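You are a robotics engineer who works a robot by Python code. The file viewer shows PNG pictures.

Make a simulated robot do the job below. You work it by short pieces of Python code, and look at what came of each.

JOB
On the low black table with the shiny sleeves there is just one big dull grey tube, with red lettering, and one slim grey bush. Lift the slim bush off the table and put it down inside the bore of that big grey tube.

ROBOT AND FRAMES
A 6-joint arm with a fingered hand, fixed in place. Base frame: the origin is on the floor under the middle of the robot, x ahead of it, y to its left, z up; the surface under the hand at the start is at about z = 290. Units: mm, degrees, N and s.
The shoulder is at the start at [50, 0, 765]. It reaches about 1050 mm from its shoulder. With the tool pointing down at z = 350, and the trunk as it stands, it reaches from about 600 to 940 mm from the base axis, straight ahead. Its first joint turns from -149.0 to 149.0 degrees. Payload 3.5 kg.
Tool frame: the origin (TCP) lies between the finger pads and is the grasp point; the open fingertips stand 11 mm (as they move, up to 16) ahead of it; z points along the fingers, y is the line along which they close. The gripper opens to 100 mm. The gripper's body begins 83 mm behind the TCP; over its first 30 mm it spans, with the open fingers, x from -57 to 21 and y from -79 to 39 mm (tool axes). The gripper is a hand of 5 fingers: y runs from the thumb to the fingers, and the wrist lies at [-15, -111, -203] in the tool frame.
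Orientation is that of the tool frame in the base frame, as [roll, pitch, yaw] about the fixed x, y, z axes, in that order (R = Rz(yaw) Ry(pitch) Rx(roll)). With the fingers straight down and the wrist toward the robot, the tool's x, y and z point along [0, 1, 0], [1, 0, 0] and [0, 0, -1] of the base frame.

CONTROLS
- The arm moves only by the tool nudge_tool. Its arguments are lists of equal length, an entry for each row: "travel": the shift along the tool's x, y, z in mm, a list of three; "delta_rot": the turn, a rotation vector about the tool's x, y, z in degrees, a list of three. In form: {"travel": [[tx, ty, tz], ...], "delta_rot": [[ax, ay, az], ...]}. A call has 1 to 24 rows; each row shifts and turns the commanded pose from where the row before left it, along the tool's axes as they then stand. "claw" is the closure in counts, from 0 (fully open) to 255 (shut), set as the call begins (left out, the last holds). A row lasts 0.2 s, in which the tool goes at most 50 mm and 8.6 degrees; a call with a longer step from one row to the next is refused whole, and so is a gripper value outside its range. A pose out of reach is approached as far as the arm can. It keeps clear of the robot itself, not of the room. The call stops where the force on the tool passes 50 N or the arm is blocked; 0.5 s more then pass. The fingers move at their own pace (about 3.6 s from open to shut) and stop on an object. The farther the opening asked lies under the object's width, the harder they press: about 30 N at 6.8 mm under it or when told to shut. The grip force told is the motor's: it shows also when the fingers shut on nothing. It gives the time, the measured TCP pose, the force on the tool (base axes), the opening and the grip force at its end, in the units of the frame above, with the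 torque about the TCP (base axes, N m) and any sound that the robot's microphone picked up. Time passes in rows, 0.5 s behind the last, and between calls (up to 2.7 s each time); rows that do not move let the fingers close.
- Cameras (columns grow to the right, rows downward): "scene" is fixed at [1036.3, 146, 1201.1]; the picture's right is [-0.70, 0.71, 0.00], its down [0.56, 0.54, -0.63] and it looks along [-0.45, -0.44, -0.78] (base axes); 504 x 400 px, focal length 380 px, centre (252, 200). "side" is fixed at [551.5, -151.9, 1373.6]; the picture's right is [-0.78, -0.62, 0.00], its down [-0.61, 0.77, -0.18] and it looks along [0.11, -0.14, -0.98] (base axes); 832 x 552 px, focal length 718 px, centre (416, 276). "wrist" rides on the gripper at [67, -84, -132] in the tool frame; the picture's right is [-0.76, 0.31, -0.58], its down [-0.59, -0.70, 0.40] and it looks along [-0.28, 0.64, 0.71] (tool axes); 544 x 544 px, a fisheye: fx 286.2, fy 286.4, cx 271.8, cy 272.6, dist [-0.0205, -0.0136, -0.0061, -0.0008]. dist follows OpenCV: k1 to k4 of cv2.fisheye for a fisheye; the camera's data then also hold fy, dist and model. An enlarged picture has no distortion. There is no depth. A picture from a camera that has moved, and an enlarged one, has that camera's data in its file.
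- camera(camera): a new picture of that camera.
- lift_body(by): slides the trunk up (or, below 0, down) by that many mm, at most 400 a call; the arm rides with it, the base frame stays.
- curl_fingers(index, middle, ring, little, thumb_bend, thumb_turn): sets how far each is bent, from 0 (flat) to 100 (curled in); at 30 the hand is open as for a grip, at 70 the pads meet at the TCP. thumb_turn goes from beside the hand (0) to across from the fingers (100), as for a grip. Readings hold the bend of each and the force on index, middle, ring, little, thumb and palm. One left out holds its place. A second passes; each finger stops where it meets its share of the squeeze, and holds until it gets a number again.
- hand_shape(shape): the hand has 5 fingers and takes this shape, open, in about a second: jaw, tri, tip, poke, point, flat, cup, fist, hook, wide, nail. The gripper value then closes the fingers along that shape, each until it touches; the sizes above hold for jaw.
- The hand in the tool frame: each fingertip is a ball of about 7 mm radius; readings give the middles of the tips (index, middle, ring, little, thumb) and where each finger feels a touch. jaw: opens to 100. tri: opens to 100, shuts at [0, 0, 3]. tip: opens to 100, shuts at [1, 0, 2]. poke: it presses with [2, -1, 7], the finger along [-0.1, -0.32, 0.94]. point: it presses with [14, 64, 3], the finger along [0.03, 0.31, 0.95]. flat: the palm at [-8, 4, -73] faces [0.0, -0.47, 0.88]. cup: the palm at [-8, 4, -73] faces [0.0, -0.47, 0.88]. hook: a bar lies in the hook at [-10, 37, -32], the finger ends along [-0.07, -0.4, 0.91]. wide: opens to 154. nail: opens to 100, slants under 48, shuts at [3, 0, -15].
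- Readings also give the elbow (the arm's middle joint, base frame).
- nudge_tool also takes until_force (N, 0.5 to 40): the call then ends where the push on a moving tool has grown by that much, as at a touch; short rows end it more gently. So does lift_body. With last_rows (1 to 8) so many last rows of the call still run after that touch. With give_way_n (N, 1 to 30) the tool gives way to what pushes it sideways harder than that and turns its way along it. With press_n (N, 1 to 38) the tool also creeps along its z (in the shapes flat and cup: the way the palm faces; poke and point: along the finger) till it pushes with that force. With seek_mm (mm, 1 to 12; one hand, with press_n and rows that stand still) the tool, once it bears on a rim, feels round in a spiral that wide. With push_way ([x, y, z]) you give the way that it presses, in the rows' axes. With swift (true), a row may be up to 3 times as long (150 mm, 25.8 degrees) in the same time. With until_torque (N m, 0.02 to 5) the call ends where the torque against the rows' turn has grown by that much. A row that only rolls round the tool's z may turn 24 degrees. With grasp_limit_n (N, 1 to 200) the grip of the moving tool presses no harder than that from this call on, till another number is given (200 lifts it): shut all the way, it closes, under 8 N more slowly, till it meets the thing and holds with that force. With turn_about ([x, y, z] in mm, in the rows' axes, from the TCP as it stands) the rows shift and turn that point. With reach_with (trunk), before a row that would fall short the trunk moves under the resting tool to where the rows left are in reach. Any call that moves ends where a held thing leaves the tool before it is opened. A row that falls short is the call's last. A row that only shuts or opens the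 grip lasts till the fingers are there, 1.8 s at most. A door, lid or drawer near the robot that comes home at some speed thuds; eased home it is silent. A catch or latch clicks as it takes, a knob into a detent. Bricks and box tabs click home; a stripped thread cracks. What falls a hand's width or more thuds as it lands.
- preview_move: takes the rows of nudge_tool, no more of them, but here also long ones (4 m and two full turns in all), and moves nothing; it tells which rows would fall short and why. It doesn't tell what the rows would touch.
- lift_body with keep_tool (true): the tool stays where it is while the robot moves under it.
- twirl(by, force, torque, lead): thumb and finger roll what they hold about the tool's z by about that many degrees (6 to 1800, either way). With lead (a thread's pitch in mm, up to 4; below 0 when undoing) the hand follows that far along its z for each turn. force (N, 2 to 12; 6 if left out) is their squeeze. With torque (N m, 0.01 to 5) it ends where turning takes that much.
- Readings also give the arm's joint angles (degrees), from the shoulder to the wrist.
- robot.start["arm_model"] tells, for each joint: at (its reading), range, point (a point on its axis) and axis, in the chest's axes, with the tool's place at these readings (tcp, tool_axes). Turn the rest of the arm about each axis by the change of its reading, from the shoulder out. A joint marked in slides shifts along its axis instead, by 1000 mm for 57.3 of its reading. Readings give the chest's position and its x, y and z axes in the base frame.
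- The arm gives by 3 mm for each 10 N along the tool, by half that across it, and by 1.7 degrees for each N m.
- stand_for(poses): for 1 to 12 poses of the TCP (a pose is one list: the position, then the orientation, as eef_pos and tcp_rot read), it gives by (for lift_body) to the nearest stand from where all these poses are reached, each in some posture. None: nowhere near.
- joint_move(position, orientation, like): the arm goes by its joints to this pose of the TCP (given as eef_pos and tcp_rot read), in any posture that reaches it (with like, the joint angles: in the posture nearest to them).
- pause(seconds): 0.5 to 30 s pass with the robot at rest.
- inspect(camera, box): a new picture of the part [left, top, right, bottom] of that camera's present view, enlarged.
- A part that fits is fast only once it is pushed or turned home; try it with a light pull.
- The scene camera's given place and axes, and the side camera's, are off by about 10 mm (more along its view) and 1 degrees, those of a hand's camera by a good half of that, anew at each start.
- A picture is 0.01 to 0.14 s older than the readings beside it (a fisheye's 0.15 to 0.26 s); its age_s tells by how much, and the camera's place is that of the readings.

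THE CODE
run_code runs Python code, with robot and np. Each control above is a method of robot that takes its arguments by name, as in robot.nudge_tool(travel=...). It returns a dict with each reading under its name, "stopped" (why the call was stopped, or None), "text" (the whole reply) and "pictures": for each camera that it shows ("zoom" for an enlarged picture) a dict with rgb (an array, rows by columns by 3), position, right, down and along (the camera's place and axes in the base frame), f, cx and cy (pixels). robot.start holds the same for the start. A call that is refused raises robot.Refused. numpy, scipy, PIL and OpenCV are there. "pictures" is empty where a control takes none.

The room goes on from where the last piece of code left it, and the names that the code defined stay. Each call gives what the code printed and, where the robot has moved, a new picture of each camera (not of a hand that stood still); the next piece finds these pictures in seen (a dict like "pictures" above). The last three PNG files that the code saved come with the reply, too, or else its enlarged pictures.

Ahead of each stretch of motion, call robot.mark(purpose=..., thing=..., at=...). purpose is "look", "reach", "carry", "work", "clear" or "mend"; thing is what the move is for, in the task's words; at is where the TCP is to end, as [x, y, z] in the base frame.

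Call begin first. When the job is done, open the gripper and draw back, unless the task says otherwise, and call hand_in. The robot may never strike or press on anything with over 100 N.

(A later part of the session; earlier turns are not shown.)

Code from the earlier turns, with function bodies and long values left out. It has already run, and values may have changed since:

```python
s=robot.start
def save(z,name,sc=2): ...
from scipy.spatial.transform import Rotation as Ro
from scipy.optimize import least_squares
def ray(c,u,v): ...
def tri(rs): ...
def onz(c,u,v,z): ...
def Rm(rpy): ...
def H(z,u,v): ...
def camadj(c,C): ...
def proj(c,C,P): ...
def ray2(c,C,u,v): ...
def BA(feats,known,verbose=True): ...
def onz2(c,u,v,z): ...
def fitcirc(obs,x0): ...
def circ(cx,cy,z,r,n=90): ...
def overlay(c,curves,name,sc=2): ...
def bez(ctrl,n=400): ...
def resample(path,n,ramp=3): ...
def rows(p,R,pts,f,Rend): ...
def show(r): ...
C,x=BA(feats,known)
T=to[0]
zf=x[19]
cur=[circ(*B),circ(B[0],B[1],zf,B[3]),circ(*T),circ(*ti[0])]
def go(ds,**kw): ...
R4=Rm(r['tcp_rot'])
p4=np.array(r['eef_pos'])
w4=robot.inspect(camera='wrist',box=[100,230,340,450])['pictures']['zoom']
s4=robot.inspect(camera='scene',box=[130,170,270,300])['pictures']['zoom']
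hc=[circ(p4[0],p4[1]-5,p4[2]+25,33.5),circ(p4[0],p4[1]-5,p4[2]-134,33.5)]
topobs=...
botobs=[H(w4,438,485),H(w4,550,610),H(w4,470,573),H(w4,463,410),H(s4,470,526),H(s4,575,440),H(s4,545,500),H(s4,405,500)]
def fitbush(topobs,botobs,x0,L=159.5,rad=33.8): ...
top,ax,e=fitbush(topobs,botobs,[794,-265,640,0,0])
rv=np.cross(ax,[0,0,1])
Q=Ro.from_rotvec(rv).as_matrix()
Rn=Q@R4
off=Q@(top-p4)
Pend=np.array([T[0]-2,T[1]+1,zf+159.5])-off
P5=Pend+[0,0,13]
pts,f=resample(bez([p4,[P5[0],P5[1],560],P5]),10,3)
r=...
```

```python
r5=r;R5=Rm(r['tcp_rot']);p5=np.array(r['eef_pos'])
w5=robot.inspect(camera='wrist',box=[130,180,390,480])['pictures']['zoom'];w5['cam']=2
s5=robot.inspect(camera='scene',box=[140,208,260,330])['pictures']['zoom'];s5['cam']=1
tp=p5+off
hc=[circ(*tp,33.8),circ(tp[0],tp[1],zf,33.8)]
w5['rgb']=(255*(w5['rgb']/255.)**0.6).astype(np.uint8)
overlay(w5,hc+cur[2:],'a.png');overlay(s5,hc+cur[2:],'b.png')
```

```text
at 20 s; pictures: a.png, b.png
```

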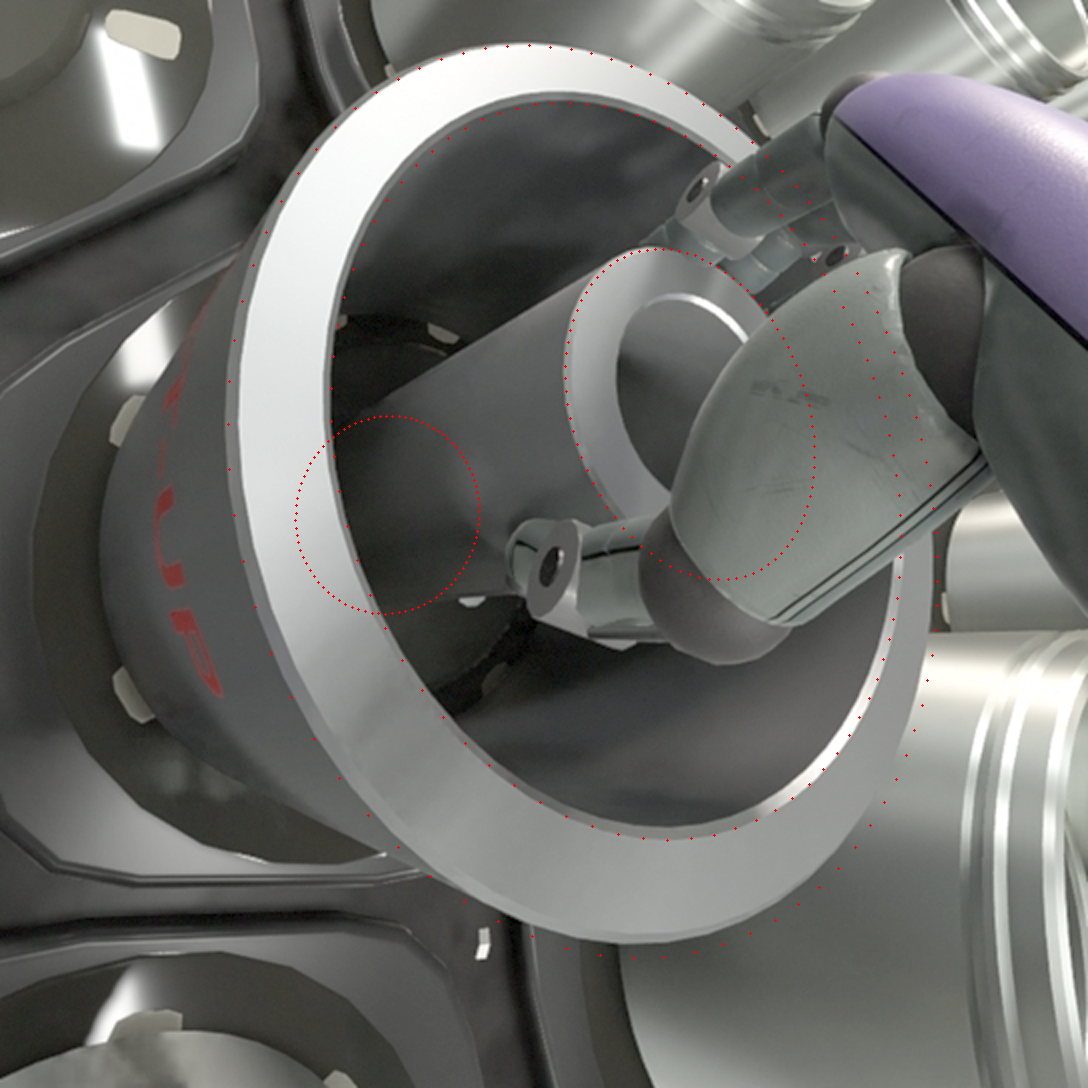

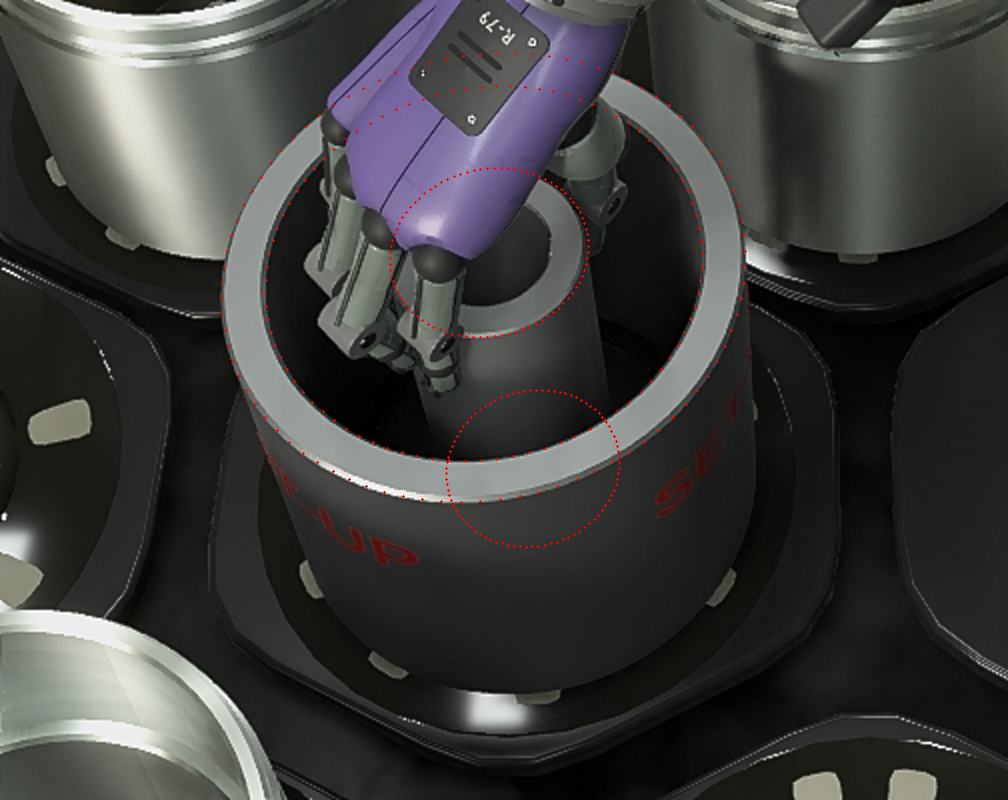

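```python
robot.mark(purpose='clear',thing='slim grey bush',at=[795.5,-256.4,600])
r=robot.nudge_tool(travel=[[0,0,0]],delta_rot=[[0,0,0]],claw=38);show(r)
```

```text
time: 21.6
eef_pos: [795.1, -258.1, 432.9]
tcp_rot: [-178.2, 2.3, 90.4]
wrist_force: [0.1, 0.7, 0.0]
mean force: [-0.1, 0.68, -0.66]
ft_torque: [0.03, -0.02, 0.0]
gripper_width: 80.0
grasp_force: 0.0
shape: jaw
bend: [37.0, 35.0, 36.0, 36.0, 36.0, 98.0]
finger forces: [0.1, 0.0, 0.0, 0.0, 0.0, 0.0]
fingertips: [[5.8, 49.4, 1.7], [-10.4, 51.6, 4.2], [-26.9, 50.4, 1.4], [-42.4, 48.6, -18.7], [-0.5, -51.5, 3.3]]
joint angles: [22.0, 78.3, 0.0, 13.8, 14.4, -46.7, -29.9]
elbow: [613.7, -226.0, 639.8]
joints allow a turn about the tool's z of: [110.0, -60.0]
trunk travel left (down, up): [-260.0, 450.0]
chest position: [-16.9, -0.9, 771.1]
chest axes: [[0.9998, 0.0001, 0.0215], [-0.0001, 1.0, 0.0003], [-0.0215, -0.0003, 0.9998]]
at 22 s; pictures: scene, wrist, side
```

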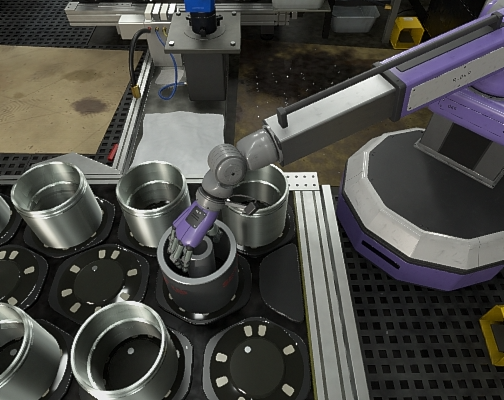

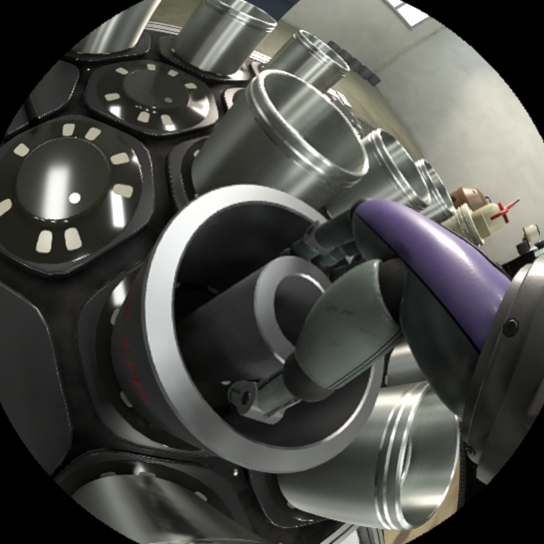

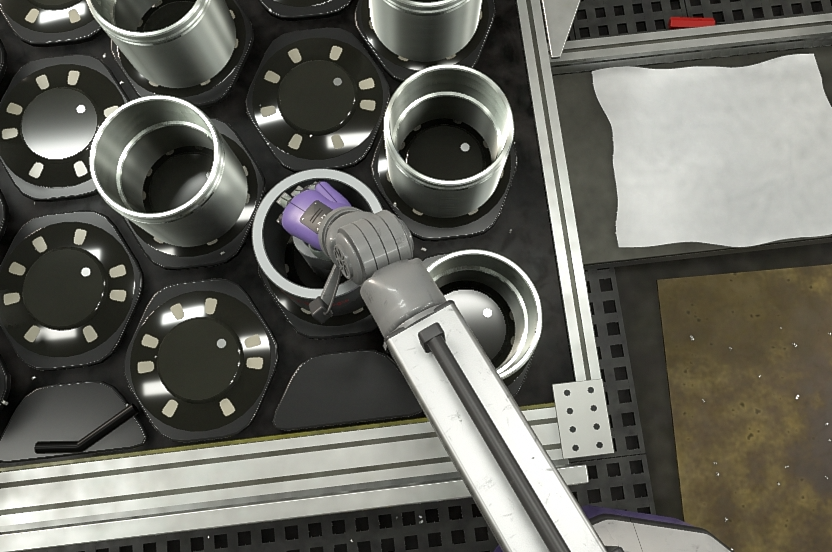

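```python
R6=Rm(r['tcp_rot']);p6=np.array(r['eef_pos'])
E=np.array([700,-228,640.])
robot.mark(purpose='clear',thing='slim grey bush',at=E.tolist())
up=p6+[0,0,55]
path=np.r_[bez([p6,up],50)[:-1],bez([up,up+[0,0,90],E])]
pts,f=resample(path,9,3)
mv=rows(p6,R6,pts,f,R6)
pv=robot.preview_move(**mv)['text'];print(pv)
if 'every row is in reach' in pv:
    r=robot.nudge_tool(**mv);show(r)
    a=robot.inspect(camera='side',box=[240,160,420,340])['pictures']['zoom'];a['cam']=0
    b=robot.inspect(camera='scene',box=[140,208,260,330])['pictures']['zoom'];b['cam']=1
    overlay(a,hc+cur[2:],'a.png',1);overlay(b,hc+cur[2:],'b.png')
```

```text
every row is in reach
fingertips at the last pose, as now bent (base frame): [[750.0, -220.0, 638.0], [752.0, -237.0, 636.0], [751.0, -253.0, 640.0], [751.0, -268.0, 660.0], [650.0, -226.0, 641.0]]
time: 24.1
eef_pos: [701.4, -227.0, 641.3]
tcp_rot: [-178.3, 2.3, 90.4]
wrist_force: [-0.1, 0.3, -0.1]
ft_torque: [-0.02, -0.02, -0.04]
gripper_width: 79.3
grasp_force: 0.0
shape: jaw
bend: [37.0, 36.0, 36.0, 36.0, 36.0, 98.0]
finger forces: [0.1, 0.0, 0.0, 0.1, 0.0, 0.1]
fingertips: [[5.8, 49.4, 1.7], [-10.9, 50.6, 3.3], [-26.9, 50.4, 1.4], [-42.4, 48.6, -18.7], [-0.5, -51.5, 3.3]]
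joint angles: [22.5, 96.0, 0.0, 7.7, 11.9, -64.0, -25.7]
elbow: [523.1, -197.1, 821.2]
joints allow a turn about the tool's z of: [130.0, -40.0]
trunk travel left (down, up): [-260.0, 450.0]
chest position: [-17.1, -0.4, 770.8]
chest axes: [[0.9998, 0.0001, 0.0216], [-0.0001, 1.0, 0.0002], [-0.0216, -0.0002, 0.9998]]
at 24 s; pictures: scene, wrist, side, a.png, b.png
```

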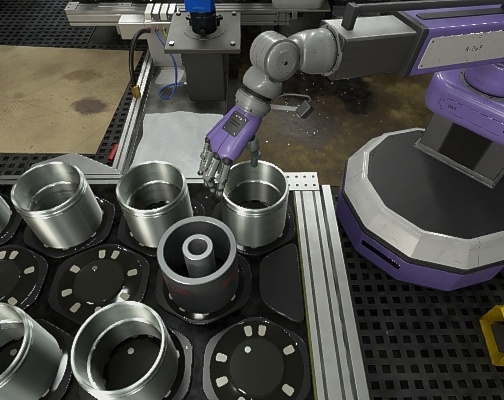

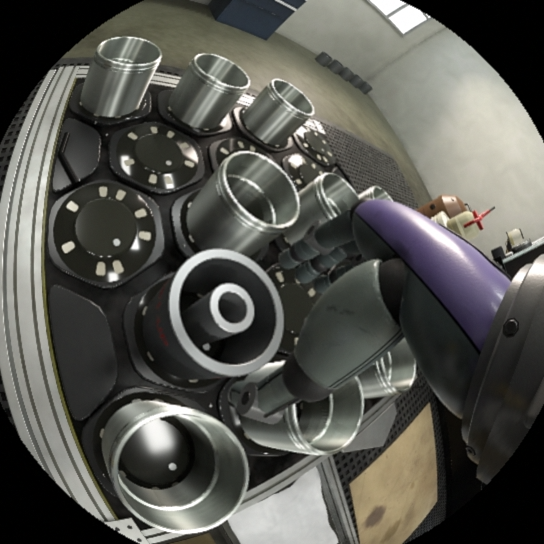

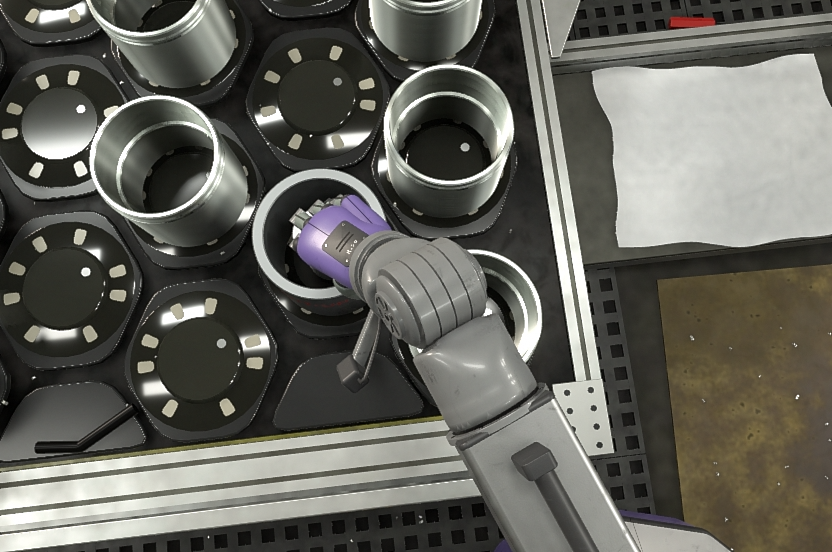

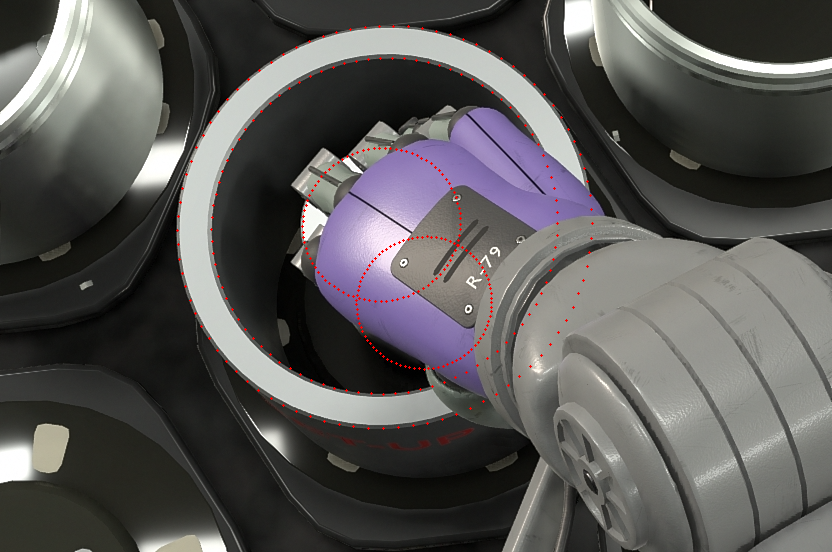

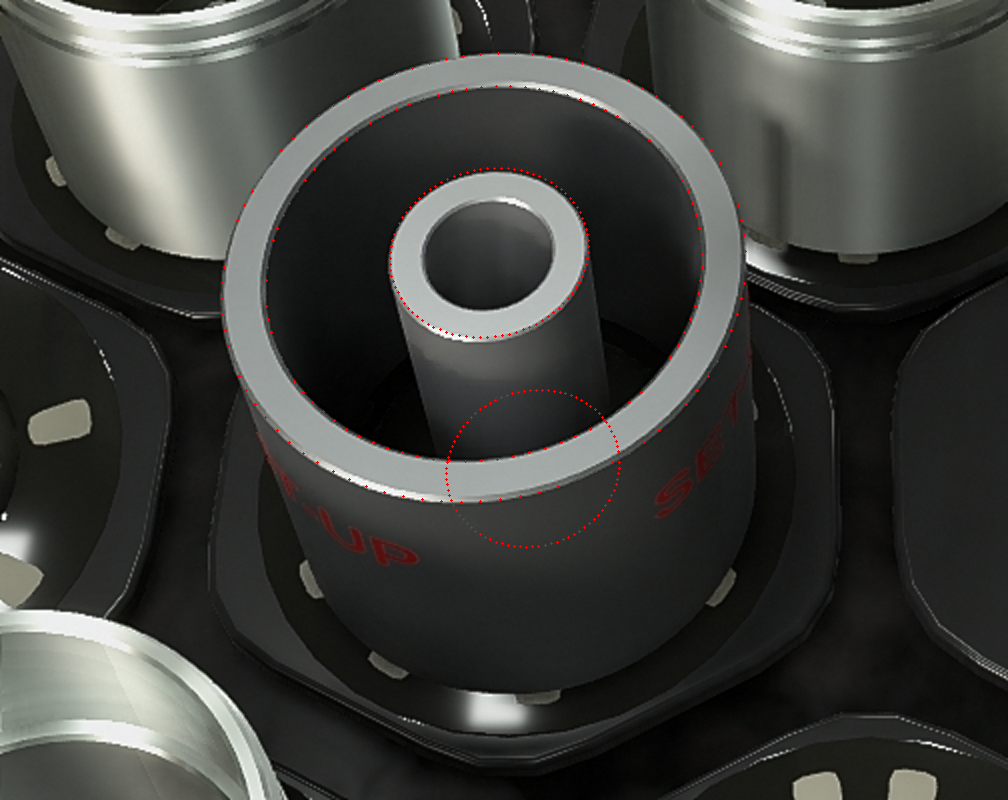

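Request:
hand_in()

```text
Handed in.
```

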